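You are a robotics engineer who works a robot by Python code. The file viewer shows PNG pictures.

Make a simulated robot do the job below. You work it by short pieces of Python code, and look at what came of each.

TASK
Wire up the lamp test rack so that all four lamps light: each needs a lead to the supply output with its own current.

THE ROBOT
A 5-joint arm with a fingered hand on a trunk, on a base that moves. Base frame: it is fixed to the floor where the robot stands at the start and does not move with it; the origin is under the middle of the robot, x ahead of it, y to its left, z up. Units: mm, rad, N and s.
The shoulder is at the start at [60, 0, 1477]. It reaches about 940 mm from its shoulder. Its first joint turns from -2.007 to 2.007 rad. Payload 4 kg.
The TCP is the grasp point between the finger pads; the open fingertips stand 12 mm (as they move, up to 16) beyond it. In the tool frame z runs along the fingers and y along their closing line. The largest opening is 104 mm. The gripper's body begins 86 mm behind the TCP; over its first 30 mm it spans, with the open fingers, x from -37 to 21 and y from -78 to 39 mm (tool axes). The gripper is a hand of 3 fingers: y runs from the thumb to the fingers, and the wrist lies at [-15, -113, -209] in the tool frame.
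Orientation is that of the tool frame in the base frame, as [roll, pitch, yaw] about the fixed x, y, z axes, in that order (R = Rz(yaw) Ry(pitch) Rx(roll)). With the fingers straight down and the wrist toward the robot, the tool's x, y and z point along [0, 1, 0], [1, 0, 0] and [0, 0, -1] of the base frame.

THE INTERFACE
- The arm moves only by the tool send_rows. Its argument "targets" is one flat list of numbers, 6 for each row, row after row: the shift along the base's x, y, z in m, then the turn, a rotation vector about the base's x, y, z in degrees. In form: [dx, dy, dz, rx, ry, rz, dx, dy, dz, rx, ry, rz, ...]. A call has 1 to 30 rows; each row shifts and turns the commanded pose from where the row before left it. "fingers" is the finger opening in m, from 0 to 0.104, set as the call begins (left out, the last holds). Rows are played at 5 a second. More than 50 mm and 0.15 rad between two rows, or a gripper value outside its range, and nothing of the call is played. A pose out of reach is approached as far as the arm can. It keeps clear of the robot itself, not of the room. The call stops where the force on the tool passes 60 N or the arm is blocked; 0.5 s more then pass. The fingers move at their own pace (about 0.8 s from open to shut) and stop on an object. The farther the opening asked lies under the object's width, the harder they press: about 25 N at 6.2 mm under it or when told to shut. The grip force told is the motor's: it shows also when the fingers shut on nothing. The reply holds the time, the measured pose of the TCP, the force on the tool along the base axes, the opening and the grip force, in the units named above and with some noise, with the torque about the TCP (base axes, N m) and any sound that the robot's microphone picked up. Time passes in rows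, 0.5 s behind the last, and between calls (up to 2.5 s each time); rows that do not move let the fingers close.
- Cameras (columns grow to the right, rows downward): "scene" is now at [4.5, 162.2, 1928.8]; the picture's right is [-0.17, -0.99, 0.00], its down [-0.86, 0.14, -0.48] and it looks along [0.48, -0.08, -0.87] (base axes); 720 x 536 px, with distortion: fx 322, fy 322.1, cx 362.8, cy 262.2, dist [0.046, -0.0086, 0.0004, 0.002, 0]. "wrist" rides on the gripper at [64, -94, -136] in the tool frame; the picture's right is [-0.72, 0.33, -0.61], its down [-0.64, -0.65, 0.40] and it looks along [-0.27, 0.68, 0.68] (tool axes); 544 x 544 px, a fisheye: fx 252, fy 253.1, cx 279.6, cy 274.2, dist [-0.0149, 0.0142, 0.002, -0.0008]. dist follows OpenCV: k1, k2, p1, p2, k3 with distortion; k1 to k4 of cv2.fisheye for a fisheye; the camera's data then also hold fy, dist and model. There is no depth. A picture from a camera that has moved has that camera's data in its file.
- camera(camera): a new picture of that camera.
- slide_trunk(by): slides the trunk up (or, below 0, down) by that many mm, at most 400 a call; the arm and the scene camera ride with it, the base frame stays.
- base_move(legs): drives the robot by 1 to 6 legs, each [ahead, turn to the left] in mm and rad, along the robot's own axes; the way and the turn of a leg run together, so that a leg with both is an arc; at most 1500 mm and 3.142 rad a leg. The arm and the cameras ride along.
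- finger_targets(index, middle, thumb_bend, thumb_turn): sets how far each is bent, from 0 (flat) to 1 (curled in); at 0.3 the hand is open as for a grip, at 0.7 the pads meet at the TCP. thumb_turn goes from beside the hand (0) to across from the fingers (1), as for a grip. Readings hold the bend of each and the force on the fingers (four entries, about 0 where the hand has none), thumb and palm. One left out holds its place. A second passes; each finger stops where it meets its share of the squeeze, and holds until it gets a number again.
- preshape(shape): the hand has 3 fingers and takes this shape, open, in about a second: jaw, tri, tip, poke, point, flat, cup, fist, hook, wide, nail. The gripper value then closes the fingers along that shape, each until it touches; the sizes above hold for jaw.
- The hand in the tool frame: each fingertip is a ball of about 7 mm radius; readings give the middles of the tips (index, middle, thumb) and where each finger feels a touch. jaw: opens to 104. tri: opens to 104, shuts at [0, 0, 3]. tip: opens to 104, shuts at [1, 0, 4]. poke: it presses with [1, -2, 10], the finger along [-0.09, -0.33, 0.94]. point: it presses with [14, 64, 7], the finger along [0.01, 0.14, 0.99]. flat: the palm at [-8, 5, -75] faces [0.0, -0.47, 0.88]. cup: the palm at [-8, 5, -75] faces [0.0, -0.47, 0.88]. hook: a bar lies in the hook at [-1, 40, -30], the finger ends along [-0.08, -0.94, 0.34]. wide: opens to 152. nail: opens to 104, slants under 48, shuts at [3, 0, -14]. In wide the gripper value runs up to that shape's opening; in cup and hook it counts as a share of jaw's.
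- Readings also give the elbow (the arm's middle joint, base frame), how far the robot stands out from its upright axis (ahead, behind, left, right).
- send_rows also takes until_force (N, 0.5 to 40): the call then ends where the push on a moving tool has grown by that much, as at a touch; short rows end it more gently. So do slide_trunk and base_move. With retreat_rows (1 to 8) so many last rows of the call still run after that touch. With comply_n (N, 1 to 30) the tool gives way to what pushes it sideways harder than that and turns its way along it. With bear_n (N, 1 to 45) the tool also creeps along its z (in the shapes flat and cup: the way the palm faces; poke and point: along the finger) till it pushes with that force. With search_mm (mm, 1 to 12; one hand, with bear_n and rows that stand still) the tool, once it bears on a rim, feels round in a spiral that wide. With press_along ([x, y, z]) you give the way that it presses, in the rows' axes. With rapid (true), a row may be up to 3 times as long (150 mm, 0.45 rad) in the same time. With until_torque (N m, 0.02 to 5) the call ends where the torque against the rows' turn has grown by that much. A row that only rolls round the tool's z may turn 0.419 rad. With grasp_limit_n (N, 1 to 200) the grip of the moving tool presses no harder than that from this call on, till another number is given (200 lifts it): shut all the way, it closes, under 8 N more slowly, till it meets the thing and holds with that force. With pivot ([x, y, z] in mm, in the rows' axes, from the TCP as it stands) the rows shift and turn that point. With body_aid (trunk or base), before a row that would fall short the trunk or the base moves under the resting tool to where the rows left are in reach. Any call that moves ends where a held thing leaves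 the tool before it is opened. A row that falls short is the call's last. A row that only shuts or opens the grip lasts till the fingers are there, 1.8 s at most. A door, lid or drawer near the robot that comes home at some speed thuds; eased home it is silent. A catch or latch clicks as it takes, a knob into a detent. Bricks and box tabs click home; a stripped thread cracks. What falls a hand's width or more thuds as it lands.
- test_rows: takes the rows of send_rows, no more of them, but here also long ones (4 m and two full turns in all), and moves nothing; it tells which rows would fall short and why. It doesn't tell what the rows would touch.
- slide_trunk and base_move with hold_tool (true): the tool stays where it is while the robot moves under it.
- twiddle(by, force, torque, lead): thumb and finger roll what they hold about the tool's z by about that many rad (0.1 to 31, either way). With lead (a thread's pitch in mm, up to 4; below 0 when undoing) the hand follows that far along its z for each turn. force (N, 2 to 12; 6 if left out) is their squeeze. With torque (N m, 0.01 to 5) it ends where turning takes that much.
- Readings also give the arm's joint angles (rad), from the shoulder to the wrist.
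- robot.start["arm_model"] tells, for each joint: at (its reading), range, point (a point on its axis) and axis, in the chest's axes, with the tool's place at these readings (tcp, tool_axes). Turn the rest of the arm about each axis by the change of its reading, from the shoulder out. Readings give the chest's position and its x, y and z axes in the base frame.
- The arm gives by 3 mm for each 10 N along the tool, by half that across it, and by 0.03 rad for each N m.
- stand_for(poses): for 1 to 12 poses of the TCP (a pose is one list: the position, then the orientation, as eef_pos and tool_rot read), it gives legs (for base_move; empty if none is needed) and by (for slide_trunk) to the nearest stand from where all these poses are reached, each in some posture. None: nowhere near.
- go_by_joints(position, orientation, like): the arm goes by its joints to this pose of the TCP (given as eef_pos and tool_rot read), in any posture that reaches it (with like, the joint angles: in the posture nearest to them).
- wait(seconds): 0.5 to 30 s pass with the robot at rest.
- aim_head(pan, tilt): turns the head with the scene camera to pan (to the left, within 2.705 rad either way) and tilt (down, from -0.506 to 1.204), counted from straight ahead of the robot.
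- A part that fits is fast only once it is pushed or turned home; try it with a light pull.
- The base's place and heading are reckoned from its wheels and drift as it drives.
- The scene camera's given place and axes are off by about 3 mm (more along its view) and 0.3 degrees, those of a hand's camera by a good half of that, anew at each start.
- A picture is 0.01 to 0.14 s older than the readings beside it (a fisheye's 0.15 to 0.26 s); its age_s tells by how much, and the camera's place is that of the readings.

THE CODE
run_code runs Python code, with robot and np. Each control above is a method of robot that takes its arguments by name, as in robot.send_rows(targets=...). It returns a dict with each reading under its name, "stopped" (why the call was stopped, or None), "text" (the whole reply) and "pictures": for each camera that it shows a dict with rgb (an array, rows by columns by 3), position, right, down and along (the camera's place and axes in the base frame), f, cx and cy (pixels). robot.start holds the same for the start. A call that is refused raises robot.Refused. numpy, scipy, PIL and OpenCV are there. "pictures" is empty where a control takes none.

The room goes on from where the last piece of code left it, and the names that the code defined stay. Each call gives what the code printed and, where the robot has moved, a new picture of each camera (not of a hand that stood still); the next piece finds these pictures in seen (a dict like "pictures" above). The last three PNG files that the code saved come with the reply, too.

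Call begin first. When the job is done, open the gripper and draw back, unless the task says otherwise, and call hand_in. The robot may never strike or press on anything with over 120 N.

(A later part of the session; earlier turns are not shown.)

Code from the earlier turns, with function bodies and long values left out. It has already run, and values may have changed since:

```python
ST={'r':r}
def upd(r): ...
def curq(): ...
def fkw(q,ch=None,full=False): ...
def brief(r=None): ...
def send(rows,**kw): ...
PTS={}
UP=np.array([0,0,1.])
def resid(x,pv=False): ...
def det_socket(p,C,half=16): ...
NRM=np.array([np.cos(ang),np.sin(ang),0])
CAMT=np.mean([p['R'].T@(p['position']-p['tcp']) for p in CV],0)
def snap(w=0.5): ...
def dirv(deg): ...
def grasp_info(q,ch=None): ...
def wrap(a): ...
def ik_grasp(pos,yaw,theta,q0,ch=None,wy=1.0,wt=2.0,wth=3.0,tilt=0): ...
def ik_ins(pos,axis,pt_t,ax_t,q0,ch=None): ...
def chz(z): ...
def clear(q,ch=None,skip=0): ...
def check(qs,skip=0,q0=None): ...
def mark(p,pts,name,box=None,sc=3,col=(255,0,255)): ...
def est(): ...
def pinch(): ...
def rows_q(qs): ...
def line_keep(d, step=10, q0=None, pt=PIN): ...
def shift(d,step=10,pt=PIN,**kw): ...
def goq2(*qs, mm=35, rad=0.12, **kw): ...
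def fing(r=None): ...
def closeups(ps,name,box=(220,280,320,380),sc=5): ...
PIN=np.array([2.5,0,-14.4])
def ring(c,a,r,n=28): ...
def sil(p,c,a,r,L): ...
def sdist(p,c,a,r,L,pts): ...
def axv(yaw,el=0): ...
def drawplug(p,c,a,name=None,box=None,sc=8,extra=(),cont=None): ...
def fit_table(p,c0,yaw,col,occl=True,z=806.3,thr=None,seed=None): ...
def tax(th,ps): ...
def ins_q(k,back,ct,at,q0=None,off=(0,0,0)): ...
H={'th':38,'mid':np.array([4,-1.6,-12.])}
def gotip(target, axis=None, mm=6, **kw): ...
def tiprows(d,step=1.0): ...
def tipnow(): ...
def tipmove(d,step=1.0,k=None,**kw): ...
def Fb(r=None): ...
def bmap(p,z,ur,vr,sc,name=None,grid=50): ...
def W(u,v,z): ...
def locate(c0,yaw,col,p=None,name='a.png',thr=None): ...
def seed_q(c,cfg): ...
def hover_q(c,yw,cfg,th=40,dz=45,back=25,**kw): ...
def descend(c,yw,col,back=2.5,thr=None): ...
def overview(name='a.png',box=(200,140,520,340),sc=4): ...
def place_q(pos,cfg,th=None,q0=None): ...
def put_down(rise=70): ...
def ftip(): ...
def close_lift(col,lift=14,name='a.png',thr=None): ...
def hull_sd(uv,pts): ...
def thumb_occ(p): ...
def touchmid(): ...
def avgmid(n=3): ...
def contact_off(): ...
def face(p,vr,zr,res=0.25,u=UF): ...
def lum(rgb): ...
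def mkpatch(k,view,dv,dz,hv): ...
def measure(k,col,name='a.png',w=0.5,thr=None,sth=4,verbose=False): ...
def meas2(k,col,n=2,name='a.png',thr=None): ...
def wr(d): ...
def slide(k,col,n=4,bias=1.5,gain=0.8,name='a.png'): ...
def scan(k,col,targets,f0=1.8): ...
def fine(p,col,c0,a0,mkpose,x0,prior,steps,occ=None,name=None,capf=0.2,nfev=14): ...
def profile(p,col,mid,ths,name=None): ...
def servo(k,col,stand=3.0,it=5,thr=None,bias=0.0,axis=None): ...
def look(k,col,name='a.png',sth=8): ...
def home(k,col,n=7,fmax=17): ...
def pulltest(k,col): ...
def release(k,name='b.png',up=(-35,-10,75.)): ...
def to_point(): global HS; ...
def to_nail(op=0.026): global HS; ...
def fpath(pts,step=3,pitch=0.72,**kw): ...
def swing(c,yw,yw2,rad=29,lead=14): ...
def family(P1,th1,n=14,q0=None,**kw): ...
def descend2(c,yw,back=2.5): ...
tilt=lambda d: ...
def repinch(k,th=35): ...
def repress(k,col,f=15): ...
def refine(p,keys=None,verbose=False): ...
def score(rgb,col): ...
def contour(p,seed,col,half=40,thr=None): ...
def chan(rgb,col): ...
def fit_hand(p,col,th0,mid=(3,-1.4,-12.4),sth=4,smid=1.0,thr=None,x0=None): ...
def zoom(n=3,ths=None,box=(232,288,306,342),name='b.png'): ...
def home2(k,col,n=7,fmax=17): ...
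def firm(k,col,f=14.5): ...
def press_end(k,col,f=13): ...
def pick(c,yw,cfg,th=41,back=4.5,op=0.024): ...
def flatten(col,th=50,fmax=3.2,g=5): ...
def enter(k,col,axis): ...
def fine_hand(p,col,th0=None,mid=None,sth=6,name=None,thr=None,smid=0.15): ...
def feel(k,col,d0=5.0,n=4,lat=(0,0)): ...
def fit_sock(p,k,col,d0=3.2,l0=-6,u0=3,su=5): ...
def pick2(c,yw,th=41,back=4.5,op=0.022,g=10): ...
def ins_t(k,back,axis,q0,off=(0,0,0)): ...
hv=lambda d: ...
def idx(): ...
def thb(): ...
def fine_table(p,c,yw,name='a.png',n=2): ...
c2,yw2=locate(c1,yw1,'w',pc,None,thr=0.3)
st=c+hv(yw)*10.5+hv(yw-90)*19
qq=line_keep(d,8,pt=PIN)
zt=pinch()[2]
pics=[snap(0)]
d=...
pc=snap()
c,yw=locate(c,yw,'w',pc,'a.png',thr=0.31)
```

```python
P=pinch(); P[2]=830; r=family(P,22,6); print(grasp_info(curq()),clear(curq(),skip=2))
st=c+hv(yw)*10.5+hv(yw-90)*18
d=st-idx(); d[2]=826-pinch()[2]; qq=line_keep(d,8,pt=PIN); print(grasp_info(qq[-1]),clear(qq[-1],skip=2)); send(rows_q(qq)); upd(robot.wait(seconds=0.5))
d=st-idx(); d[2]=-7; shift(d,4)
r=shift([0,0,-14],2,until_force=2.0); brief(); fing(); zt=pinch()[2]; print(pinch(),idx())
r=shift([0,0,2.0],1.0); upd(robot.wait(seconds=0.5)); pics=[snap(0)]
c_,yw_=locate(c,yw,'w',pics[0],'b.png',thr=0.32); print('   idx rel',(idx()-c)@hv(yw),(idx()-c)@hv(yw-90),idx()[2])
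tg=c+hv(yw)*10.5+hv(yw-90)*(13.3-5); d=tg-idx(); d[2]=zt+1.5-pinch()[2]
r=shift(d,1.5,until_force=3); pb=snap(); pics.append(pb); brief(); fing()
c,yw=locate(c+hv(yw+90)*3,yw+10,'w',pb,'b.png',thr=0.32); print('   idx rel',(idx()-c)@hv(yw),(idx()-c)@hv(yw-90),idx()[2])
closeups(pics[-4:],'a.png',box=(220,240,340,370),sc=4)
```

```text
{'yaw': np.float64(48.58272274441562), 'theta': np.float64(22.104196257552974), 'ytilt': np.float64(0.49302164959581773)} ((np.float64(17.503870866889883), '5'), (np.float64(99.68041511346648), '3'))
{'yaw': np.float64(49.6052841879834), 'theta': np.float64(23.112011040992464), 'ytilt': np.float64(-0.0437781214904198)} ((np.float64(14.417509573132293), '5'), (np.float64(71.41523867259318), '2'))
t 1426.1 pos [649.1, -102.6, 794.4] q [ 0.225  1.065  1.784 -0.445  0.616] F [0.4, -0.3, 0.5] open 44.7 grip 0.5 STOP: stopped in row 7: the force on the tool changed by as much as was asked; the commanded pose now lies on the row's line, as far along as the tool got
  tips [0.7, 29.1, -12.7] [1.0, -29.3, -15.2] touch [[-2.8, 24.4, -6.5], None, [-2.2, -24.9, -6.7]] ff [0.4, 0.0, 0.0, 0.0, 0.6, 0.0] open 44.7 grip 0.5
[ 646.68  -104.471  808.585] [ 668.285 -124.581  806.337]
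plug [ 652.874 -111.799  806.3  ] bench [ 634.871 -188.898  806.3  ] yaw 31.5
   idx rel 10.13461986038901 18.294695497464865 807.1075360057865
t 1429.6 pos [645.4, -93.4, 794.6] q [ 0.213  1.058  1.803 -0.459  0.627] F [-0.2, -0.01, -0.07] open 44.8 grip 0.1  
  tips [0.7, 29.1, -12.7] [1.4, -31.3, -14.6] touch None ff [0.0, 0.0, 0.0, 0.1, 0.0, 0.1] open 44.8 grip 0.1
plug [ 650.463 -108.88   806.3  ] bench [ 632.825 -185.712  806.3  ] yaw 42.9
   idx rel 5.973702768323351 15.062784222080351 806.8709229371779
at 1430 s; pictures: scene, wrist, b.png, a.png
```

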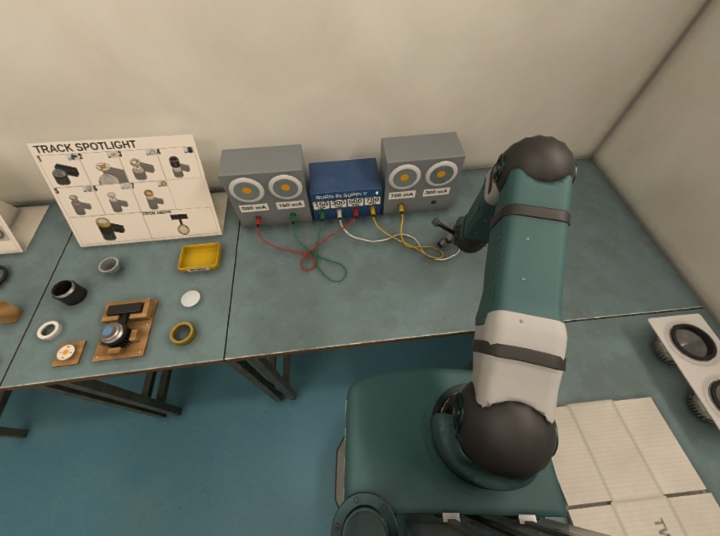

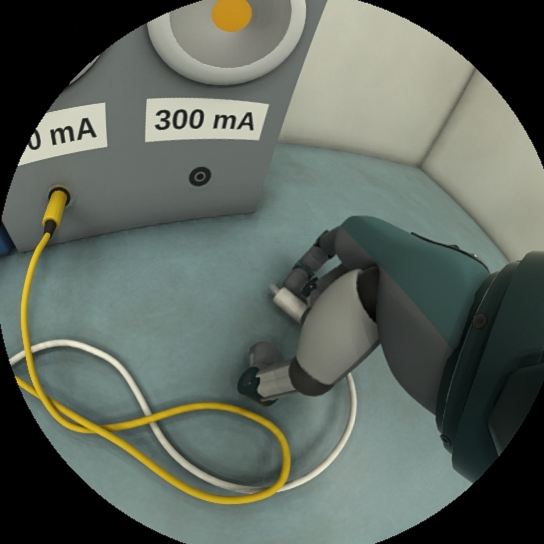

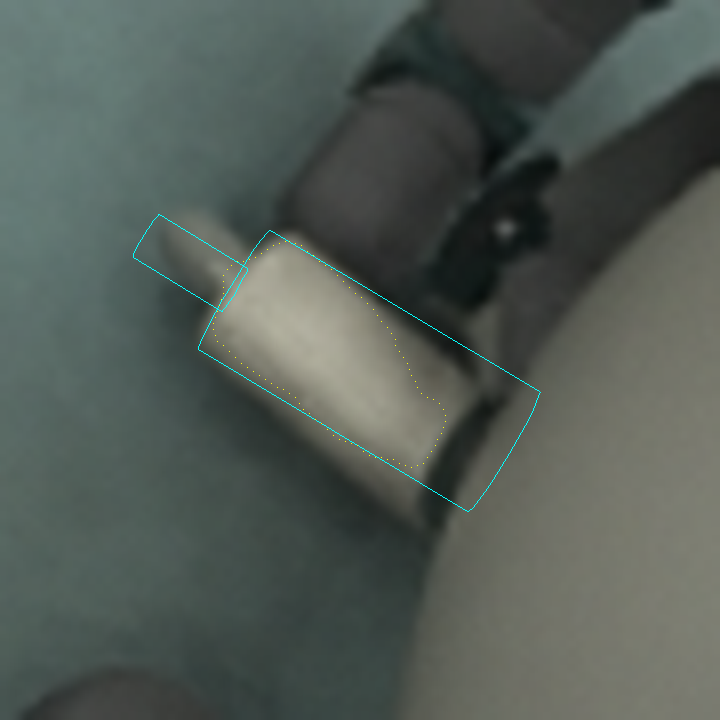

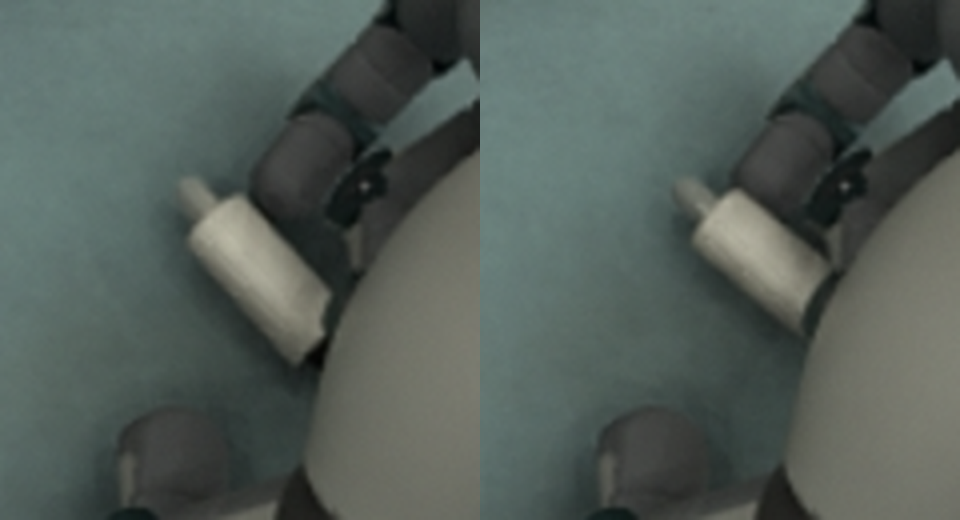

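```python
r=shift(hv(124)*4.8+UP*0.3,1.2,until_force=3); pb=snap(); pics.append(pb); brief(); fing()
r=shift(hv(-56)*3+UP*2,1.5); r=shift([0,0,18],4)
P=pinch()-hv(40)*36+hv(-50)*8; P[2]=829; r=family(P,36,6); pc=snap()
c,yw=locate(c,42,'w',pc,'b.png',thr=0.31); print(grasp_info(curq()))
closeups(pics[-3:],'a.png',box=(220,240,340,370),sc=4)
```

```text
t 1431.5 pos [642.4, -88.9, 795.3] q [ 0.206  1.052  1.815 -0.466  0.632] F [-0.29, -0.09, 0.16] open 44.8 grip 0.1  
  tips [0.7, 29.1, -12.7] [1.4, -31.3, -14.6] touch None ff [0.0, 0.1, 0.0, 0.2, 0.0, 0.1] open 44.8 grip 0.1
plug [ 649.506 -115.711  806.3  ] bench [ 631.06 -192.38  806.3 ] yaw 21.2
{'yaw': np.float64(36.502911122010936), 'theta': np.float64(35.86543806617205), 'ytilt': np.float64(-0.09904988437454187)}
at 1436 s; pictures: scene, wrist, b.png, a.png
```

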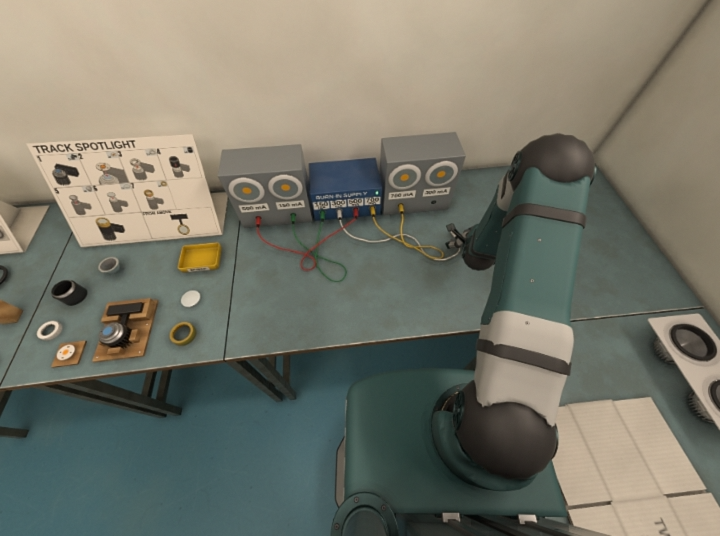

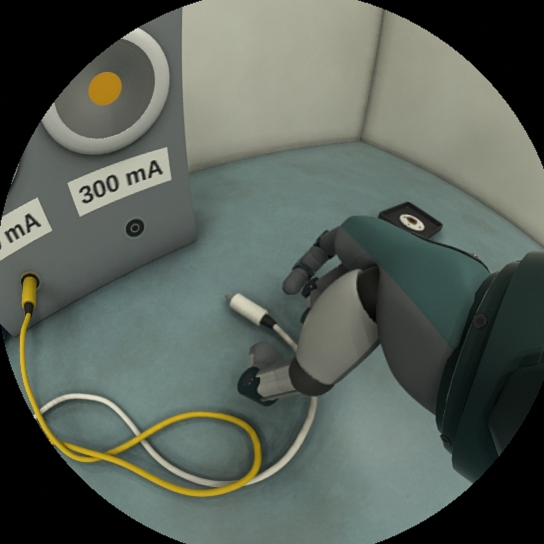

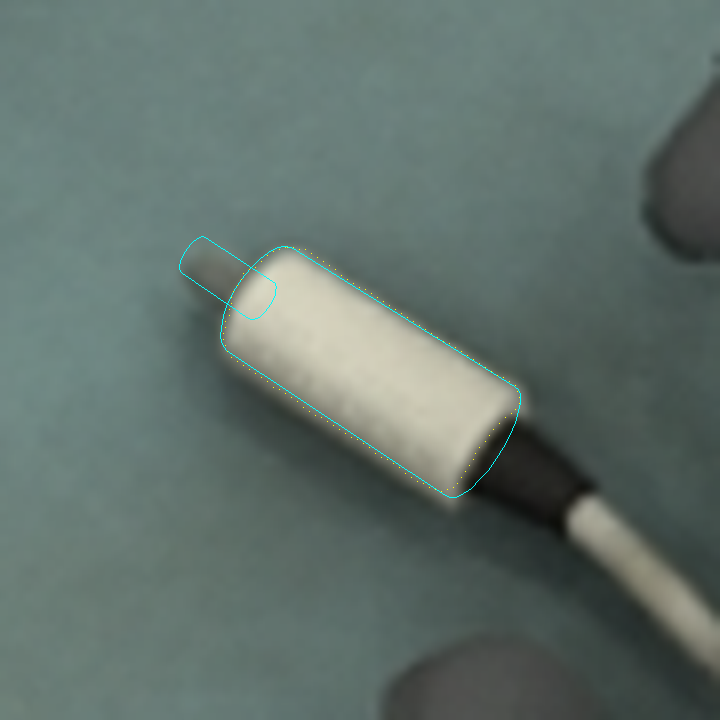

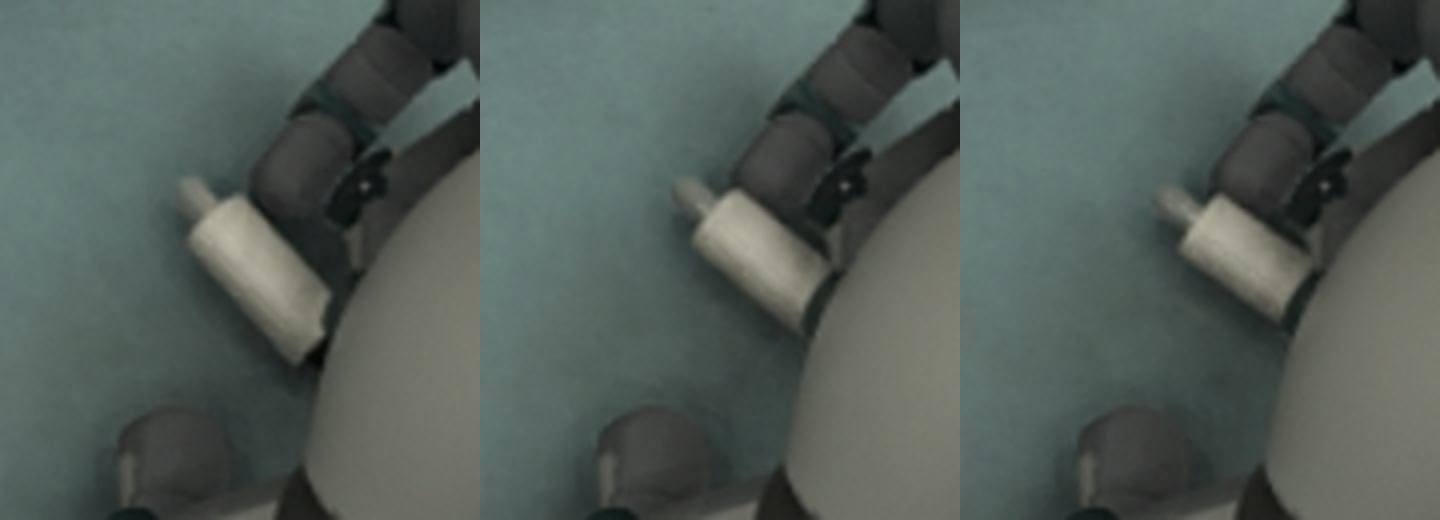

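```python
def pick3(c,yw,th=37,back=4.0,op=0.028,off=5.5,g=6,bear=3.5):
    upd(robot.send_rows(targets=[0]*12,fingers=op))
    tg=c-hv(yw)*back+hv(yw+97)*off
    q,e=ik_grasp(tg+UP*20,0,th,curq(),wy=0,wt=6,wth=8); print(q,{a:round(float(b),1) for a,b in grasp_info(q).items()}); check([q]); goq2(q,mm=8)
    r=shift(tg+UP*12-pinch(),6); upd(robot.wait(seconds=0.5))
    d=tg-pinch(); d[2]=0; print('corr',d,grasp_info(curq()))
    if np.linalg.norm(d)>0.8: shift(d,5)
    r=shift([0,0,-16],2,until_force=2.5); brief(); fing(); print('pinch',pinch(),'target',tg)
    r=upd(robot.send_rows(targets=[0]*6*3,bear_n=bear,press_along=[0,0,-1])); pa=snap(0); fing()
    r=upd(robot.send_rows(targets=[0]*6*5,fingers=0,grasp_limit_n=g,bear_n=bear,press_along=[0,0,-1])); brief(); fing()
    pb=snap(0); print(pinch())
    r=upd(robot.send_rows(targets=[0]*6*4,fingers=0,grasp_limit_n=12,bear_n=bear,press_along=[0,0,-1])); brief(); fing()
    r=shift([0,0,10],3); fing(); print(avgmid(4)); pc=snap(0)
    closeups([pa,pb,pc],'a.png',box=(220,260,330,370),sc=4); return pc
pc=pick3(c,yw)
```

```text
[ 0.244  1.064  1.876 -0.677  0.897] {'yaw': 37.4, 'theta': 37.0, 'ytilt': 0.0}
clear bench 15 (5) rack 87 (3)
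corr [-0.267  0.424  0.   ] {'yaw': np.float64(37.40796367420503), 'theta': np.float64(37.08847741751796), 'ytilt': np.float64(0.10392430118608094)}
t 1442.4 pos [648.2, -108.5, 797.0] q [ 0.244  1.11   1.848 -0.696  0.897] F [0.0, -0.4, 1.2] open 28.2 grip 0.0 STOP: stopped in row 6: the force on the tool changed by as much as was asked; the commanded pose now lies on the row's line, as far along as the tool got
  tips [2.3, 20.5, -14.6] [2.0, -22.1, -14.7] touch [None, [-11.3, 3.0, -23.3], None] ff [0.0, 1.4, 0.1, 0.0, 0.0, 0.0] open 28.2 grip 0.0
pinch [ 642.68  -112.472  809.892] target [ 643.18  -112.305  806.3  ]
  tips [2.1, 21.9, -14.0] [2.0, -22.1, -14.7] touch [None, [-12.3, 2.9, -23.5], None] ff [0.0, 2.9, 0.0, 0.1, 0.0, 0.1] open 28.7 grip 0.1
t 1446.5 pos [648.2, -108.8, 794.2] q [ 0.244  1.117  1.843 -0.7    0.897] F [-0.56, -0.1, 3.48] open 9.3 grip 5.9  
  tips [3.6, 10.8, -13.8] [3.0, -12.7, -15.5] touch [[4.8, 4.7, -11.0], None, [2.0, -9.1, -15.0]] ff [5.0, 0.0, 0.0, 0.0, 5.4, 0.0] open 9.3 grip 5.9
[ 642.802 -112.638  807.501]
t 1447.5 pos [648.2, -109.1, 794.1] q [ 0.246  1.117  1.843 -0.698  0.897] F [0.08, 0.16, 3.48] open 8.4 grip 12.4  
  tips [3.6, 10.8, -13.8] [3.0, -12.7, -15.5] touch [[4.9, 4.8, -10.4], None, [3.0, -7.6, -12.5]] ff [10.3, 0.0, 0.1, 0.1, 11.0, 0.0] open 8.4 grip 12.4
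  tips [4.8, 9.2, -14.0] [2.1, -12.3, -15.3] touch [[4.0, 4.5, -13.2], None, [3.2, -7.3, -12.4]] ff [9.1, 0.0, 0.0, 0.1, 8.8, 0.0] open 7.7 grip 11.2
[  3.225  -1.1   -12.325]
at 1451 s; pictures: scene, wrist, a.png
```

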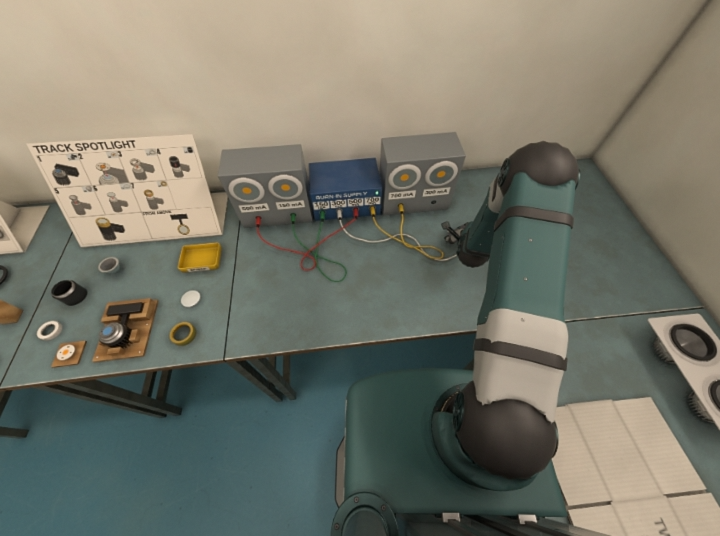

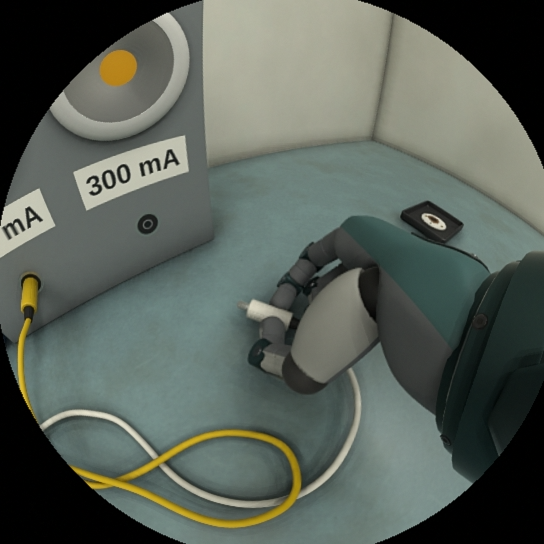

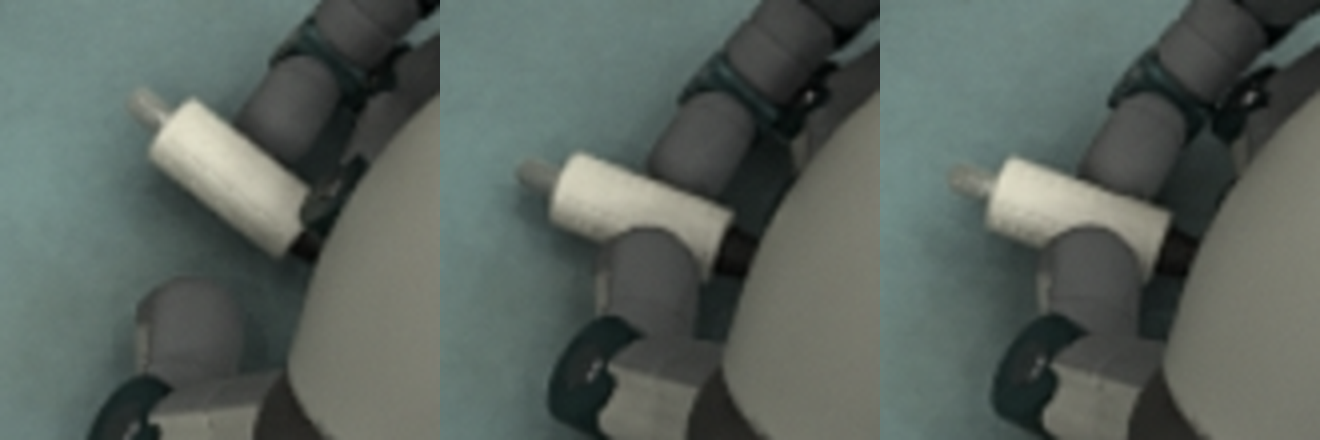

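```python
upd(robot.send_rows(targets=[0]*6*3,fingers=0,grasp_limit_n=3)); fing()
P=pinch(); P[2]=816; r=family(P,48,6,until_force=5); pp=[snap()]; print(pinch(),Fb(),grasp_info(curq()),clear(curq(),skip=2)); fing()
for i in range(9):
    if Fb()[2]>4.5 or pinch()[2]<807.3: break
    r=shift([0,0,-1.4],0.7); upd(robot.wait(seconds=0.5)); print(pinch().round(1),Fb().round(1),ST['r'].get('touch'),ST['r']['finger forces'])
upd(robot.wait(seconds=1.0)); pp.append(snap()); fing()
closeups(pp,'a.png',box=(220,260,330,370),sc=4)
```

```text
tips [3.9, 8.4, -13.1] [3.0, -13.1, -14.5] touch [[3.2, 4.3, -12.0], None, [2.4, -7.3, -13.6]] ff [3.6, 0.0, 0.0, 0.0, 3.4, 0.1] open 6.5 grip 3.4
[ 642.658 -112.41   816.326] [ 0.011  0.341 -0.09 ] {'yaw': np.float64(31.45793813325587), 'theta': np.float64(48.254271785276046), 'ytilt': np.float64(0.34477022355185744)} ((np.float64(5.019110039683369), '5'), (np.float64(92.62724595650984), '3'))
  tips [4.5, 10.1, -13.0] [3.0, -13.1, -14.5] touch [[2.4, 5.3, -11.3], None, [2.3, -8.1, -12.8]] ff [2.8, 0.1, 0.0, 0.0, 2.6, 0.0] open 6.6 grip 3.0
[ 642.7 -111.7  815.3] [ 0.2 -0.2 -0.6] [[3.3, 4.7, -12.0], None, [1.4, -8.0, -13.4]] [3.0, 0.0, 0.0, 0.0, 2.8, 0.0]
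[ 644.  -113.2  814. ] [-0.5  0.1 -0.1] [[2.4, 5.4, -12.1], None, [2.5, -7.6, -12.7]] [3.0, 0.0, 0.0, 0.0, 2.8, 0.0]
[ 643.3 -112.9  812.3] [-0.3 -0.1  0.1] [[2.3, 4.4, -12.3], None, [1.6, -7.8, -13.1]] [3.0, 0.1, 0.1, 0.1, 2.8, 0.0]
[ 643.  -112.5  810.5] [0.1 0.2 0.6] [[2.6, 4.2, -12.5], None, [2.2, -7.8, -12.9]] [2.9, 0.0, 0.0, 0.1, 2.9, 0.0]
[ 643.4 -113.4  810.1] [0.2 0.9 1.5] [[2.6, 4.9, -12.2], None, [3.0, -8.5, -12.9]] [3.0, 0.0, 0.0, 0.1, 3.3, 0.0]
[ 642.5 -113.5  808.5] [0.2 1.  2.7] [[2.5, 5.3, -12.1], None, [2.4, -7.8, -14.3]] [3.2, 0.0, 0.1, 0.0, 4.0, 0.0]
[ 643.2 -113.1  808. ] [ 0.6 -0.6  4.9] [[2.9, 5.4, -11.0], None, [3.2, -8.3, -13.8]] [4.9, 0.0, 0.0, 0.1, 4.1, 0.0]
  tips [4.4, 9.5, -14.5] [3.6, -13.3, -14.9] touch [[3.2, 5.2, -11.0], None, [1.9, -7.5, -13.3]] ff [4.9, 0.1, 0.0, 0.0, 4.0, 0.0] open 7.2 grip 3.3
at 1463 s; pictures: scene, wrist, a.png
```

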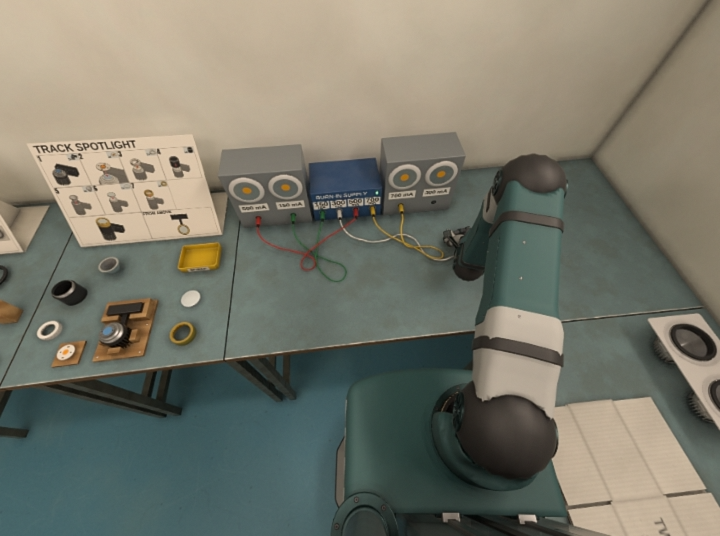

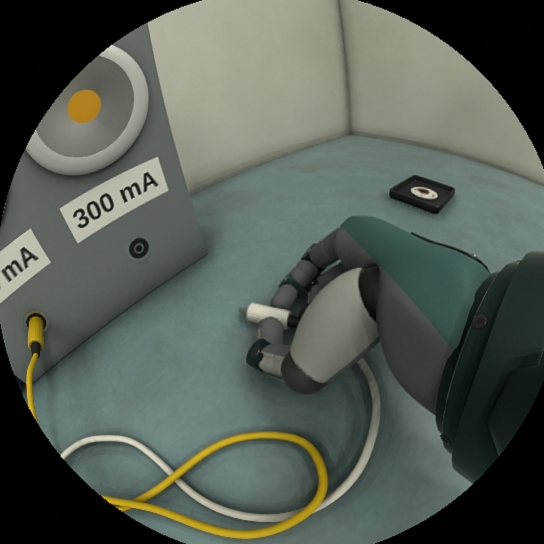

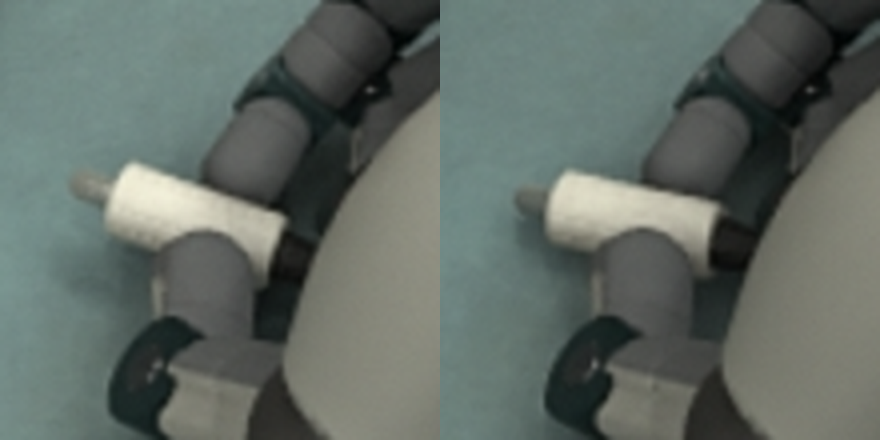

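```python
r=shift([0,0,1.0],0.5); r=upd(robot.send_rows(targets=[0]*6*3,fingers=0,grasp_limit_n=10)); fing()
r=shift([0,0,16],4); fing(); print(avgmid(5)); p=snap(0); print(ST['r']['fingertips'],ST['r']['bend'])
H['sthc']=8; H['th']=42; H['an0']=np.array([42.,-3]); H['ct0']=H['mid']+tax(np.radians(42),np.radians(-3))*4
ct,at,an,e=fine_hand(p,'c',name='a.png',sth=8); print(ct,an,e)
o=profile(p,'c',H['mid'],range(28,54,3))
closeups([p],'b.png',box=(220,270,320,350),sc=8)
```

```text
tips [2.7, 10.1, -13.2] [2.7, -12.8, -14.8] touch [[3.0, 4.4, -10.5], None, [3.3, -6.9, -11.9]] ff [11.6, 0.0, 0.0, 0.1, 10.2, 0.0] open 7.0 grip 9.9
  tips [3.9, 9.0, -12.9] [2.7, -12.8, -14.8] touch [[3.0, 5.4, -10.7], None, [1.7, -7.4, -12.5]] ff [5.7, 0.0, 0.0, 0.0, 5.5, 0.1] open 6.6 grip 6.7
[  2.54  -1.07 -11.54]
[[3.9, 9.0, -12.9], [-9.3, -2.0, -58.4], [2.7, -12.8, -14.8]] [0.75, 1.0, 0.5, 1.0]
[ 4.938 -2.306 -9.095] [35.902 -6.638] 44.07605616237632
 th 28 psi -12.1 scale 1.000 cost 78.2
 th 31 psi -10.0 scale 0.998 cost 64.9
 th 34 psi -7.8 scale 1.002 cost 53.7
 th 37 psi -6.2 scale 1.020 cost 49.2
 th 40 psi -5.5 scale 1.028 cost 91.1
 th 43 psi -4.2 scale 1.026 cost 145.6
 th 46 psi 1.0 scale 1.051 cost 191.9
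 th 49 psi 3.7 scale 1.061 cost 227.6
 th 52 psi 6.4 scale 1.064 cost 261.8
at 1468 s; pictures: scene, wrist, a.png, b.png
```

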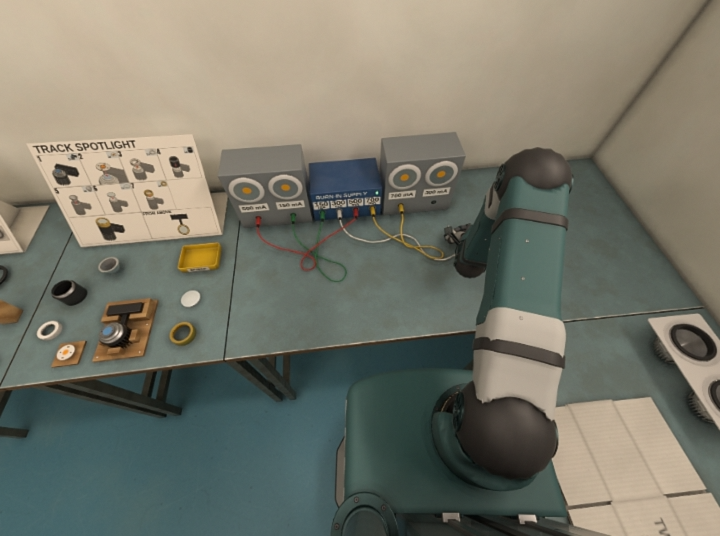

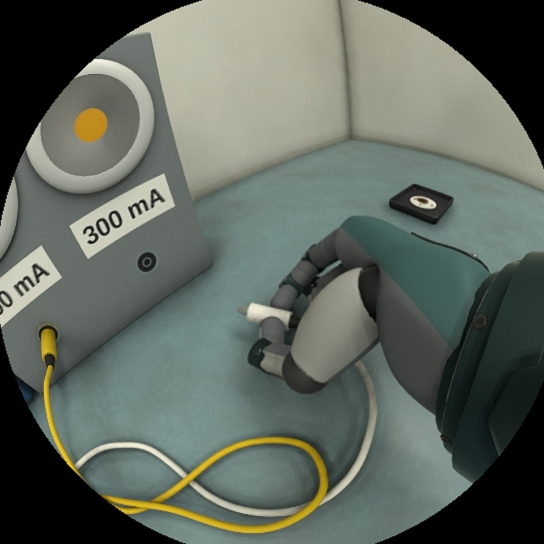

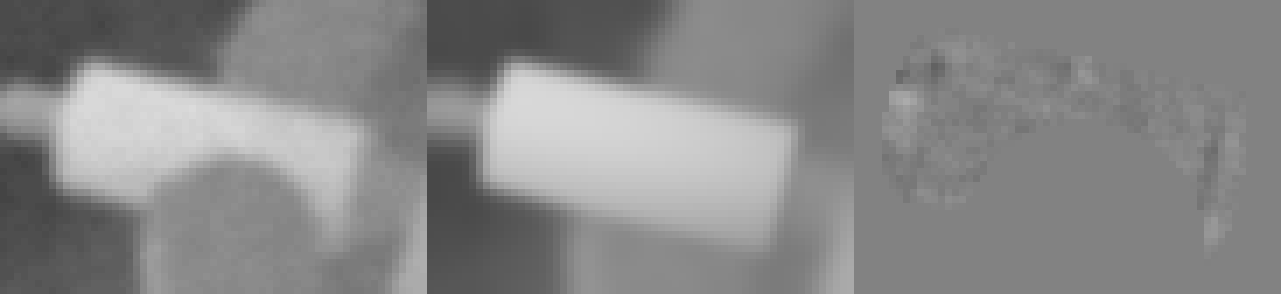

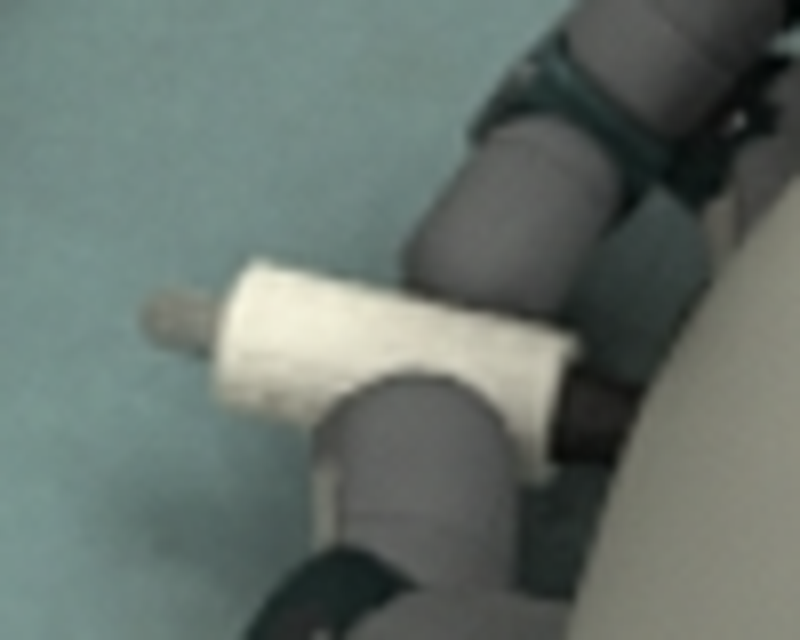

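```python
def regrip(th=44,op=0.017,g=5,bear=3.5,fwd=0):
    P=pinch(); P[2]=817; r=family(P,th,4,until_force=4)
    r=shift([0,0,-10],1.5,until_force=1.5); print(pinch())
    r=upd(robot.send_rows(targets=[0]*6*3,fingers=op)); fing()
    if fwd: shift(hv(grasp_info(curq())['yaw'])*fwd+UP*0.5,1)
    r=upd(robot.send_rows(targets=[0]*6*4,bear_n=bear,press_along=[0,0,-1])); pa=snap(0); fing(); print(pinch(),grasp_info(curq()))
    r=upd(robot.send_rows(targets=[0]*6*5,fingers=0,grasp_limit_n=g,bear_n=bear,press_along=[0,0,-1])); brief(); fing(); pb=snap(0); print(pinch())
    r=shift([0,0,12],3); fing(); print(avgmid(4)); pc=snap(0)
    closeups([pa,pb,pc],'a.png',box=(220,260,330,370),sc=4); return pc
pc=regrip()
```

```text
[ 643.194 -113.438  809.594]
  tips [2.8, 16.2, -12.8] [3.4, -15.7, -15.6] touch [None, [-10.6, 3.2, -25.0], None] ff [0.1, 0.6, 0.0, 0.0, 0.0, 0.0] open 16.6 grip 0.1
  tips [3.3, 15.7, -14.0] [3.4, -15.7, -15.6] touch [[-1.4, 16.4, -10.6], [-8.8, 3.8, -23.5], None] ff [1.0, 1.2, 0.1, 0.0, 0.0, 0.0] open 16.9 grip 0.0
[ 642.717 -113.393  808.128] {'yaw': np.float64(33.15533839886338), 'theta': np.float64(43.997788004829516), 'ytilt': np.float64(-0.16831150629393382)}
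t 1476.5 pos [649.3, -109.4, 795.6] q [ 0.246  1.154  1.855 -0.826  1.016] F [0.76, -0.46, 2.92] open 12.8 grip 4.7  
  tips [2.5, 12.3, -14.8] [3.0, -10.7, -16.1] touch [[0.1, 11.4, -11.1], None, [1.4, -6.3, -15.7]] ff [5.1, 0.0, 0.0, 0.1, 2.5, 0.0] open 12.8 grip 4.7
[ 642.535 -113.72   807.781]
  tips [3.1, 12.5, -14.7] [3.2, -11.2, -14.7] touch [[2.9, 7.7, -13.0], None, [1.5, -4.8, -15.0]] ff [1.5, 0.1, 0.0, 0.0, 1.5, 0.0] open 11.8 grip 3.4
[  2.338   1.513 -14.038]
at 1480 s; pictures: scene, wrist, a.png
```

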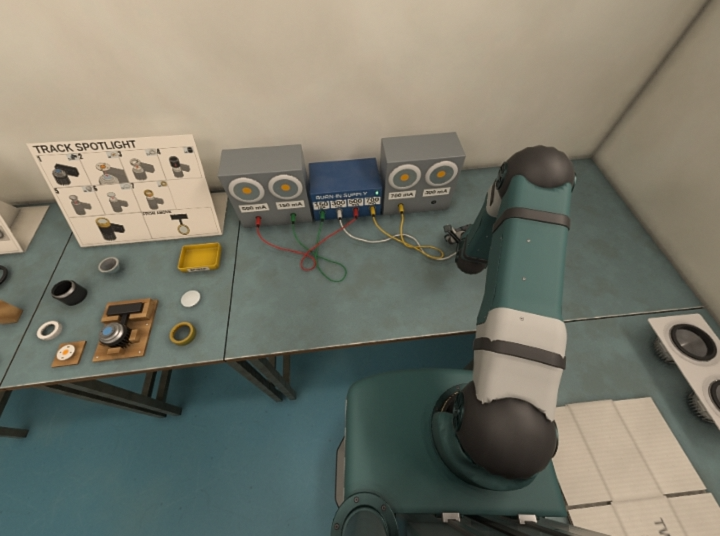

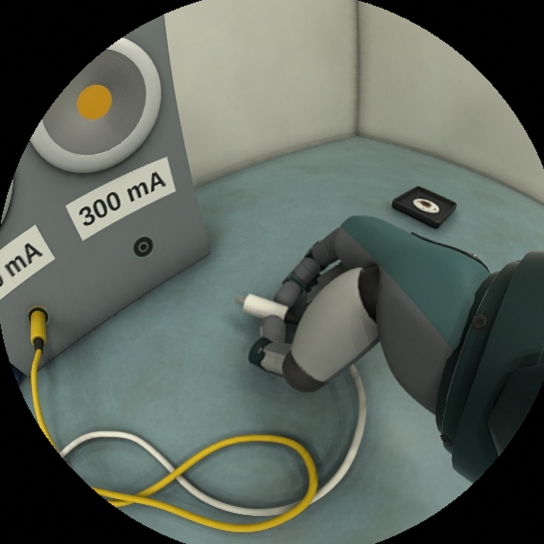

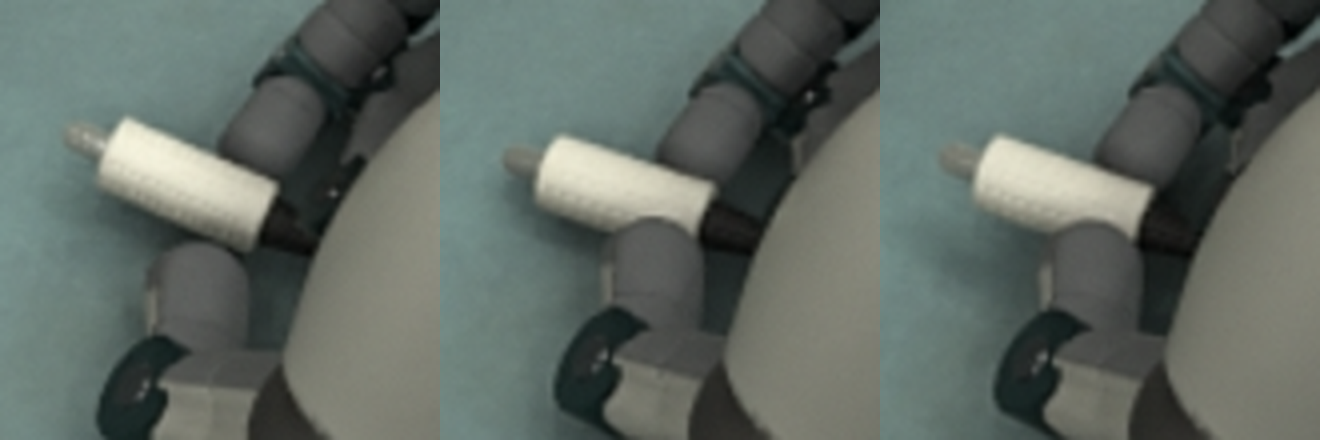

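```python
pp=[]
for g in (10,22):
    upd(robot.send_rows(targets=[0]*6*4,fingers=0,grasp_limit_n=g)); fing(); print(avgmid(4)); p=snap(0); pp.append(p)
H['sthc']=8; H['th']=36; H['an0']=np.array([36.,-3]); H['ct0']=H['mid']+tax(np.radians(36),np.radians(-3))*7.5
ct,at,an,e=fine_hand(p,'c',name='a.png',sth=8); print(ct,an,e,'behind centre',(ct-H['mid'])@at)
o=profile(p,'c',H['mid'],range(22,46,3))
closeups(pp,'b.png',box=(220,270,320,350),sc=6)
```

```text
tips [3.1, 12.5, -14.7] [3.5, -10.9, -16.0] touch [[3.2, 8.4, -13.3], None, [1.5, -4.5, -14.8]] ff [2.0, 0.0, 0.0, 0.0, 1.8, 0.0] open 11.9 grip 4.2
[  2.4     1.475 -14.075]
  tips [3.4, 11.1, -14.5] [2.9, -10.9, -14.8] touch [[2.7, 8.5, -13.3], None, [2.8, -4.4, -13.8]] ff [6.2, 0.0, 0.1, 0.0, 6.5, 0.1] open 10.9 grip 9.9
[  2.538   1.312 -13.375]
[ 9.081  0.265 -8.721] [31.715 -2.117] 39.82616570742978 behind centre 8.04654865853441
 th 22 psi -8.8 scale 1.014 cost 78.9
 th 25 psi -6.9 scale 1.011 cost 63.6
 th 28 psi -4.6 scale 1.014 cost 54.2
 th 31 psi -2.5 scale 1.028 cost 42.9
 th 34 psi -0.9 scale 1.045 cost 51.8
 th 37 psi 1.3 scale 1.057 cost 94.6
 th 40 psi 4.1 scale 1.073 cost 147.8
 th 43 psi 7.1 scale 1.061 cost 224.4
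at 1486 s; pictures: scene, wrist, a.png, b.png
```

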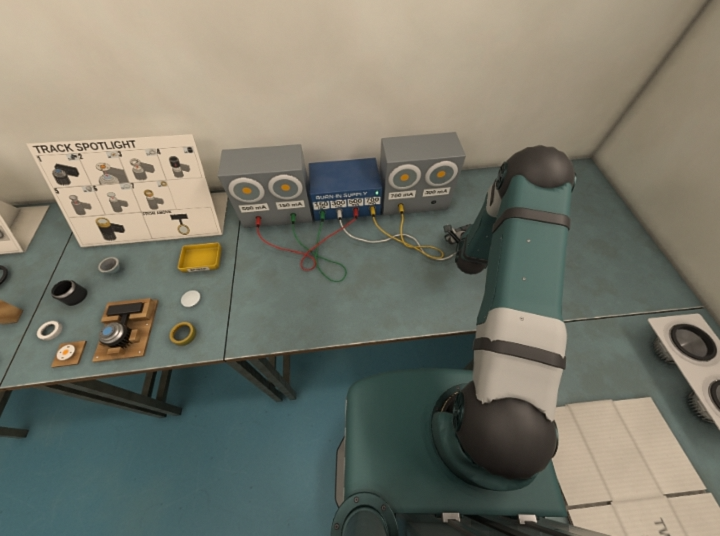

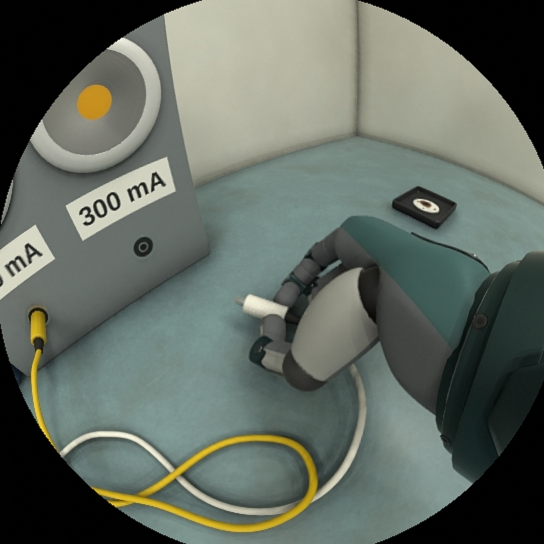

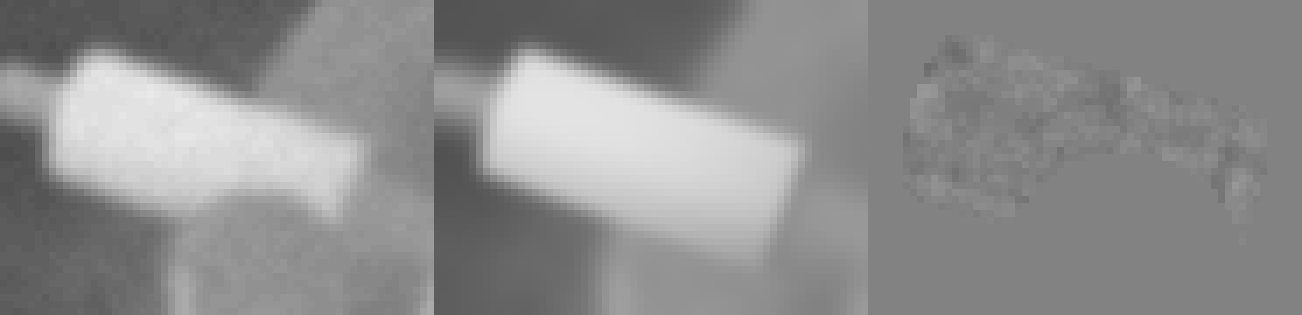

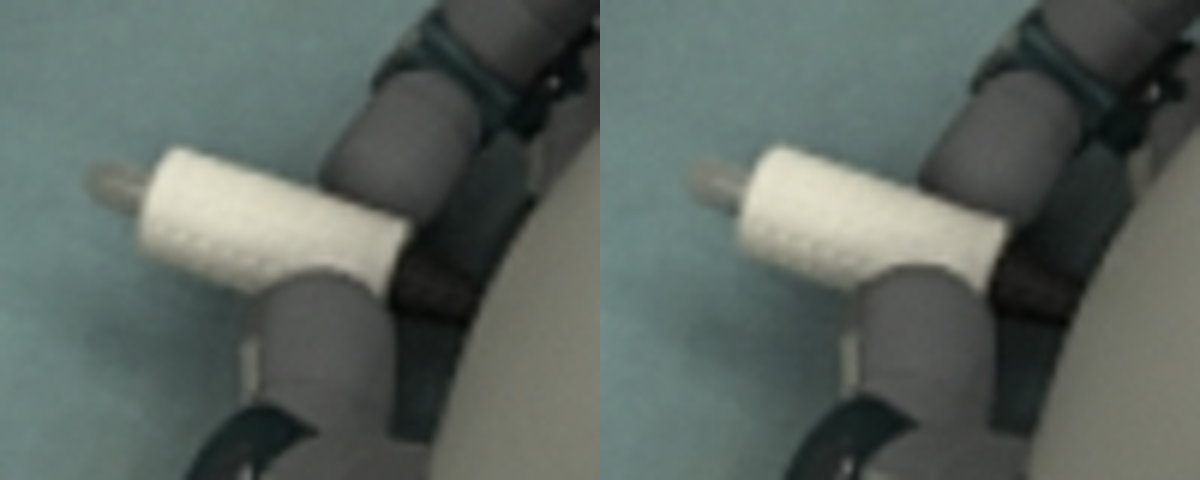

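```python
H.update(ct=ct.copy(),at=at.copy(),th=32,k='L300'); k='L300'
q5=ins_t(k,45,tilt(2),np.array([0.1,0.9,1.75,0.15,1.7]),off=(0,0,8))
qa=line_keep(np.array([0,0,28.]),40)[-1]
print(q5,[(round(a),b) for a,b in clear(q5,skip=2)]); m=check([qa,q5])
for t in (0,2,4):
    q=ins_t(k,0,tilt(t),q5); P_,R_=fkw(q); c_=P_+R_@CAMT
    print(t,q.round(3),'cam-face',round((PTS[k]-c_)@NRM,1),[(round(a),b) for a,b in clear(q,skip=2)])
if m>5:
    r=goq2(qa,q5,mm=10,rad=0.06,fingers=0,grasp_limit_n=14); brief(); fing(); print(avgmid(4))
    H['sthc']=4; p=measure(k,'c'); o=profile(p,'c',H['mid'],range(24,40,2))
```

```text
[0.144 0.963 1.695 0.023 1.671] [(33, '3'), (59, '5')]
clear bench 7 (5) rack 59 (5)
0 [0.126 1.062 1.467 0.189 1.689] cam-face 39.0 [(26, '3'), (11, '16')]
2 [0.126 1.061 1.494 0.129 1.691] cam-face 44.8 [(25, '3'), (14, '5')]
4 [0.126 1.06  1.519 0.069 1.694] cam-face 50.5 [(24, '3'), (14, '5')]
t 1489.3 pos [678.1, -56.7, 842.5] q [0.145 0.969 1.688 0.03  1.669] F [0.0, 0.6, 0.7] open 11.5 grip 6.2  
  tips [2.9, 13.0, -15.0] [3.5, -11.2, -16.1] touch [[3.3, 8.0, -13.0], None, [2.2, -5.1, -14.8]] ff [4.2, 0.0, 0.1, 0.0, 4.2, 0.1] open 11.5 grip 6.2
[  2.425   1.062 -14.3  ]
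hand [ 9.047 -0.062 -9.429] [32.809 -2.662] 46.58 | tip-sock [-44.381   1.056   7.445] | sockdet [ 0.103 -0.001  0.055] 0.96 | axis L,U [1.275 1.204] | cam-face 90.3
 th 24 psi -8.9 scale 1.014 cost 88.5
 th 26 psi -7.4 scale 1.012 cost 77.2
 th 28 psi -5.9 scale 1.015 cost 67.2
 th 30 psi -4.5 scale 1.017 cost 58.7
 th 32 psi -3.0 scale 1.027 cost 48.0
 th 34 psi -2.1 scale 1.037 cost 48.6
 th 36 psi -0.9 scale 1.046 cost 67.3
 th 38 psi 0.7 scale 1.054 cost 97.1
at 1492 s; pictures: scene, wrist, a.png
```

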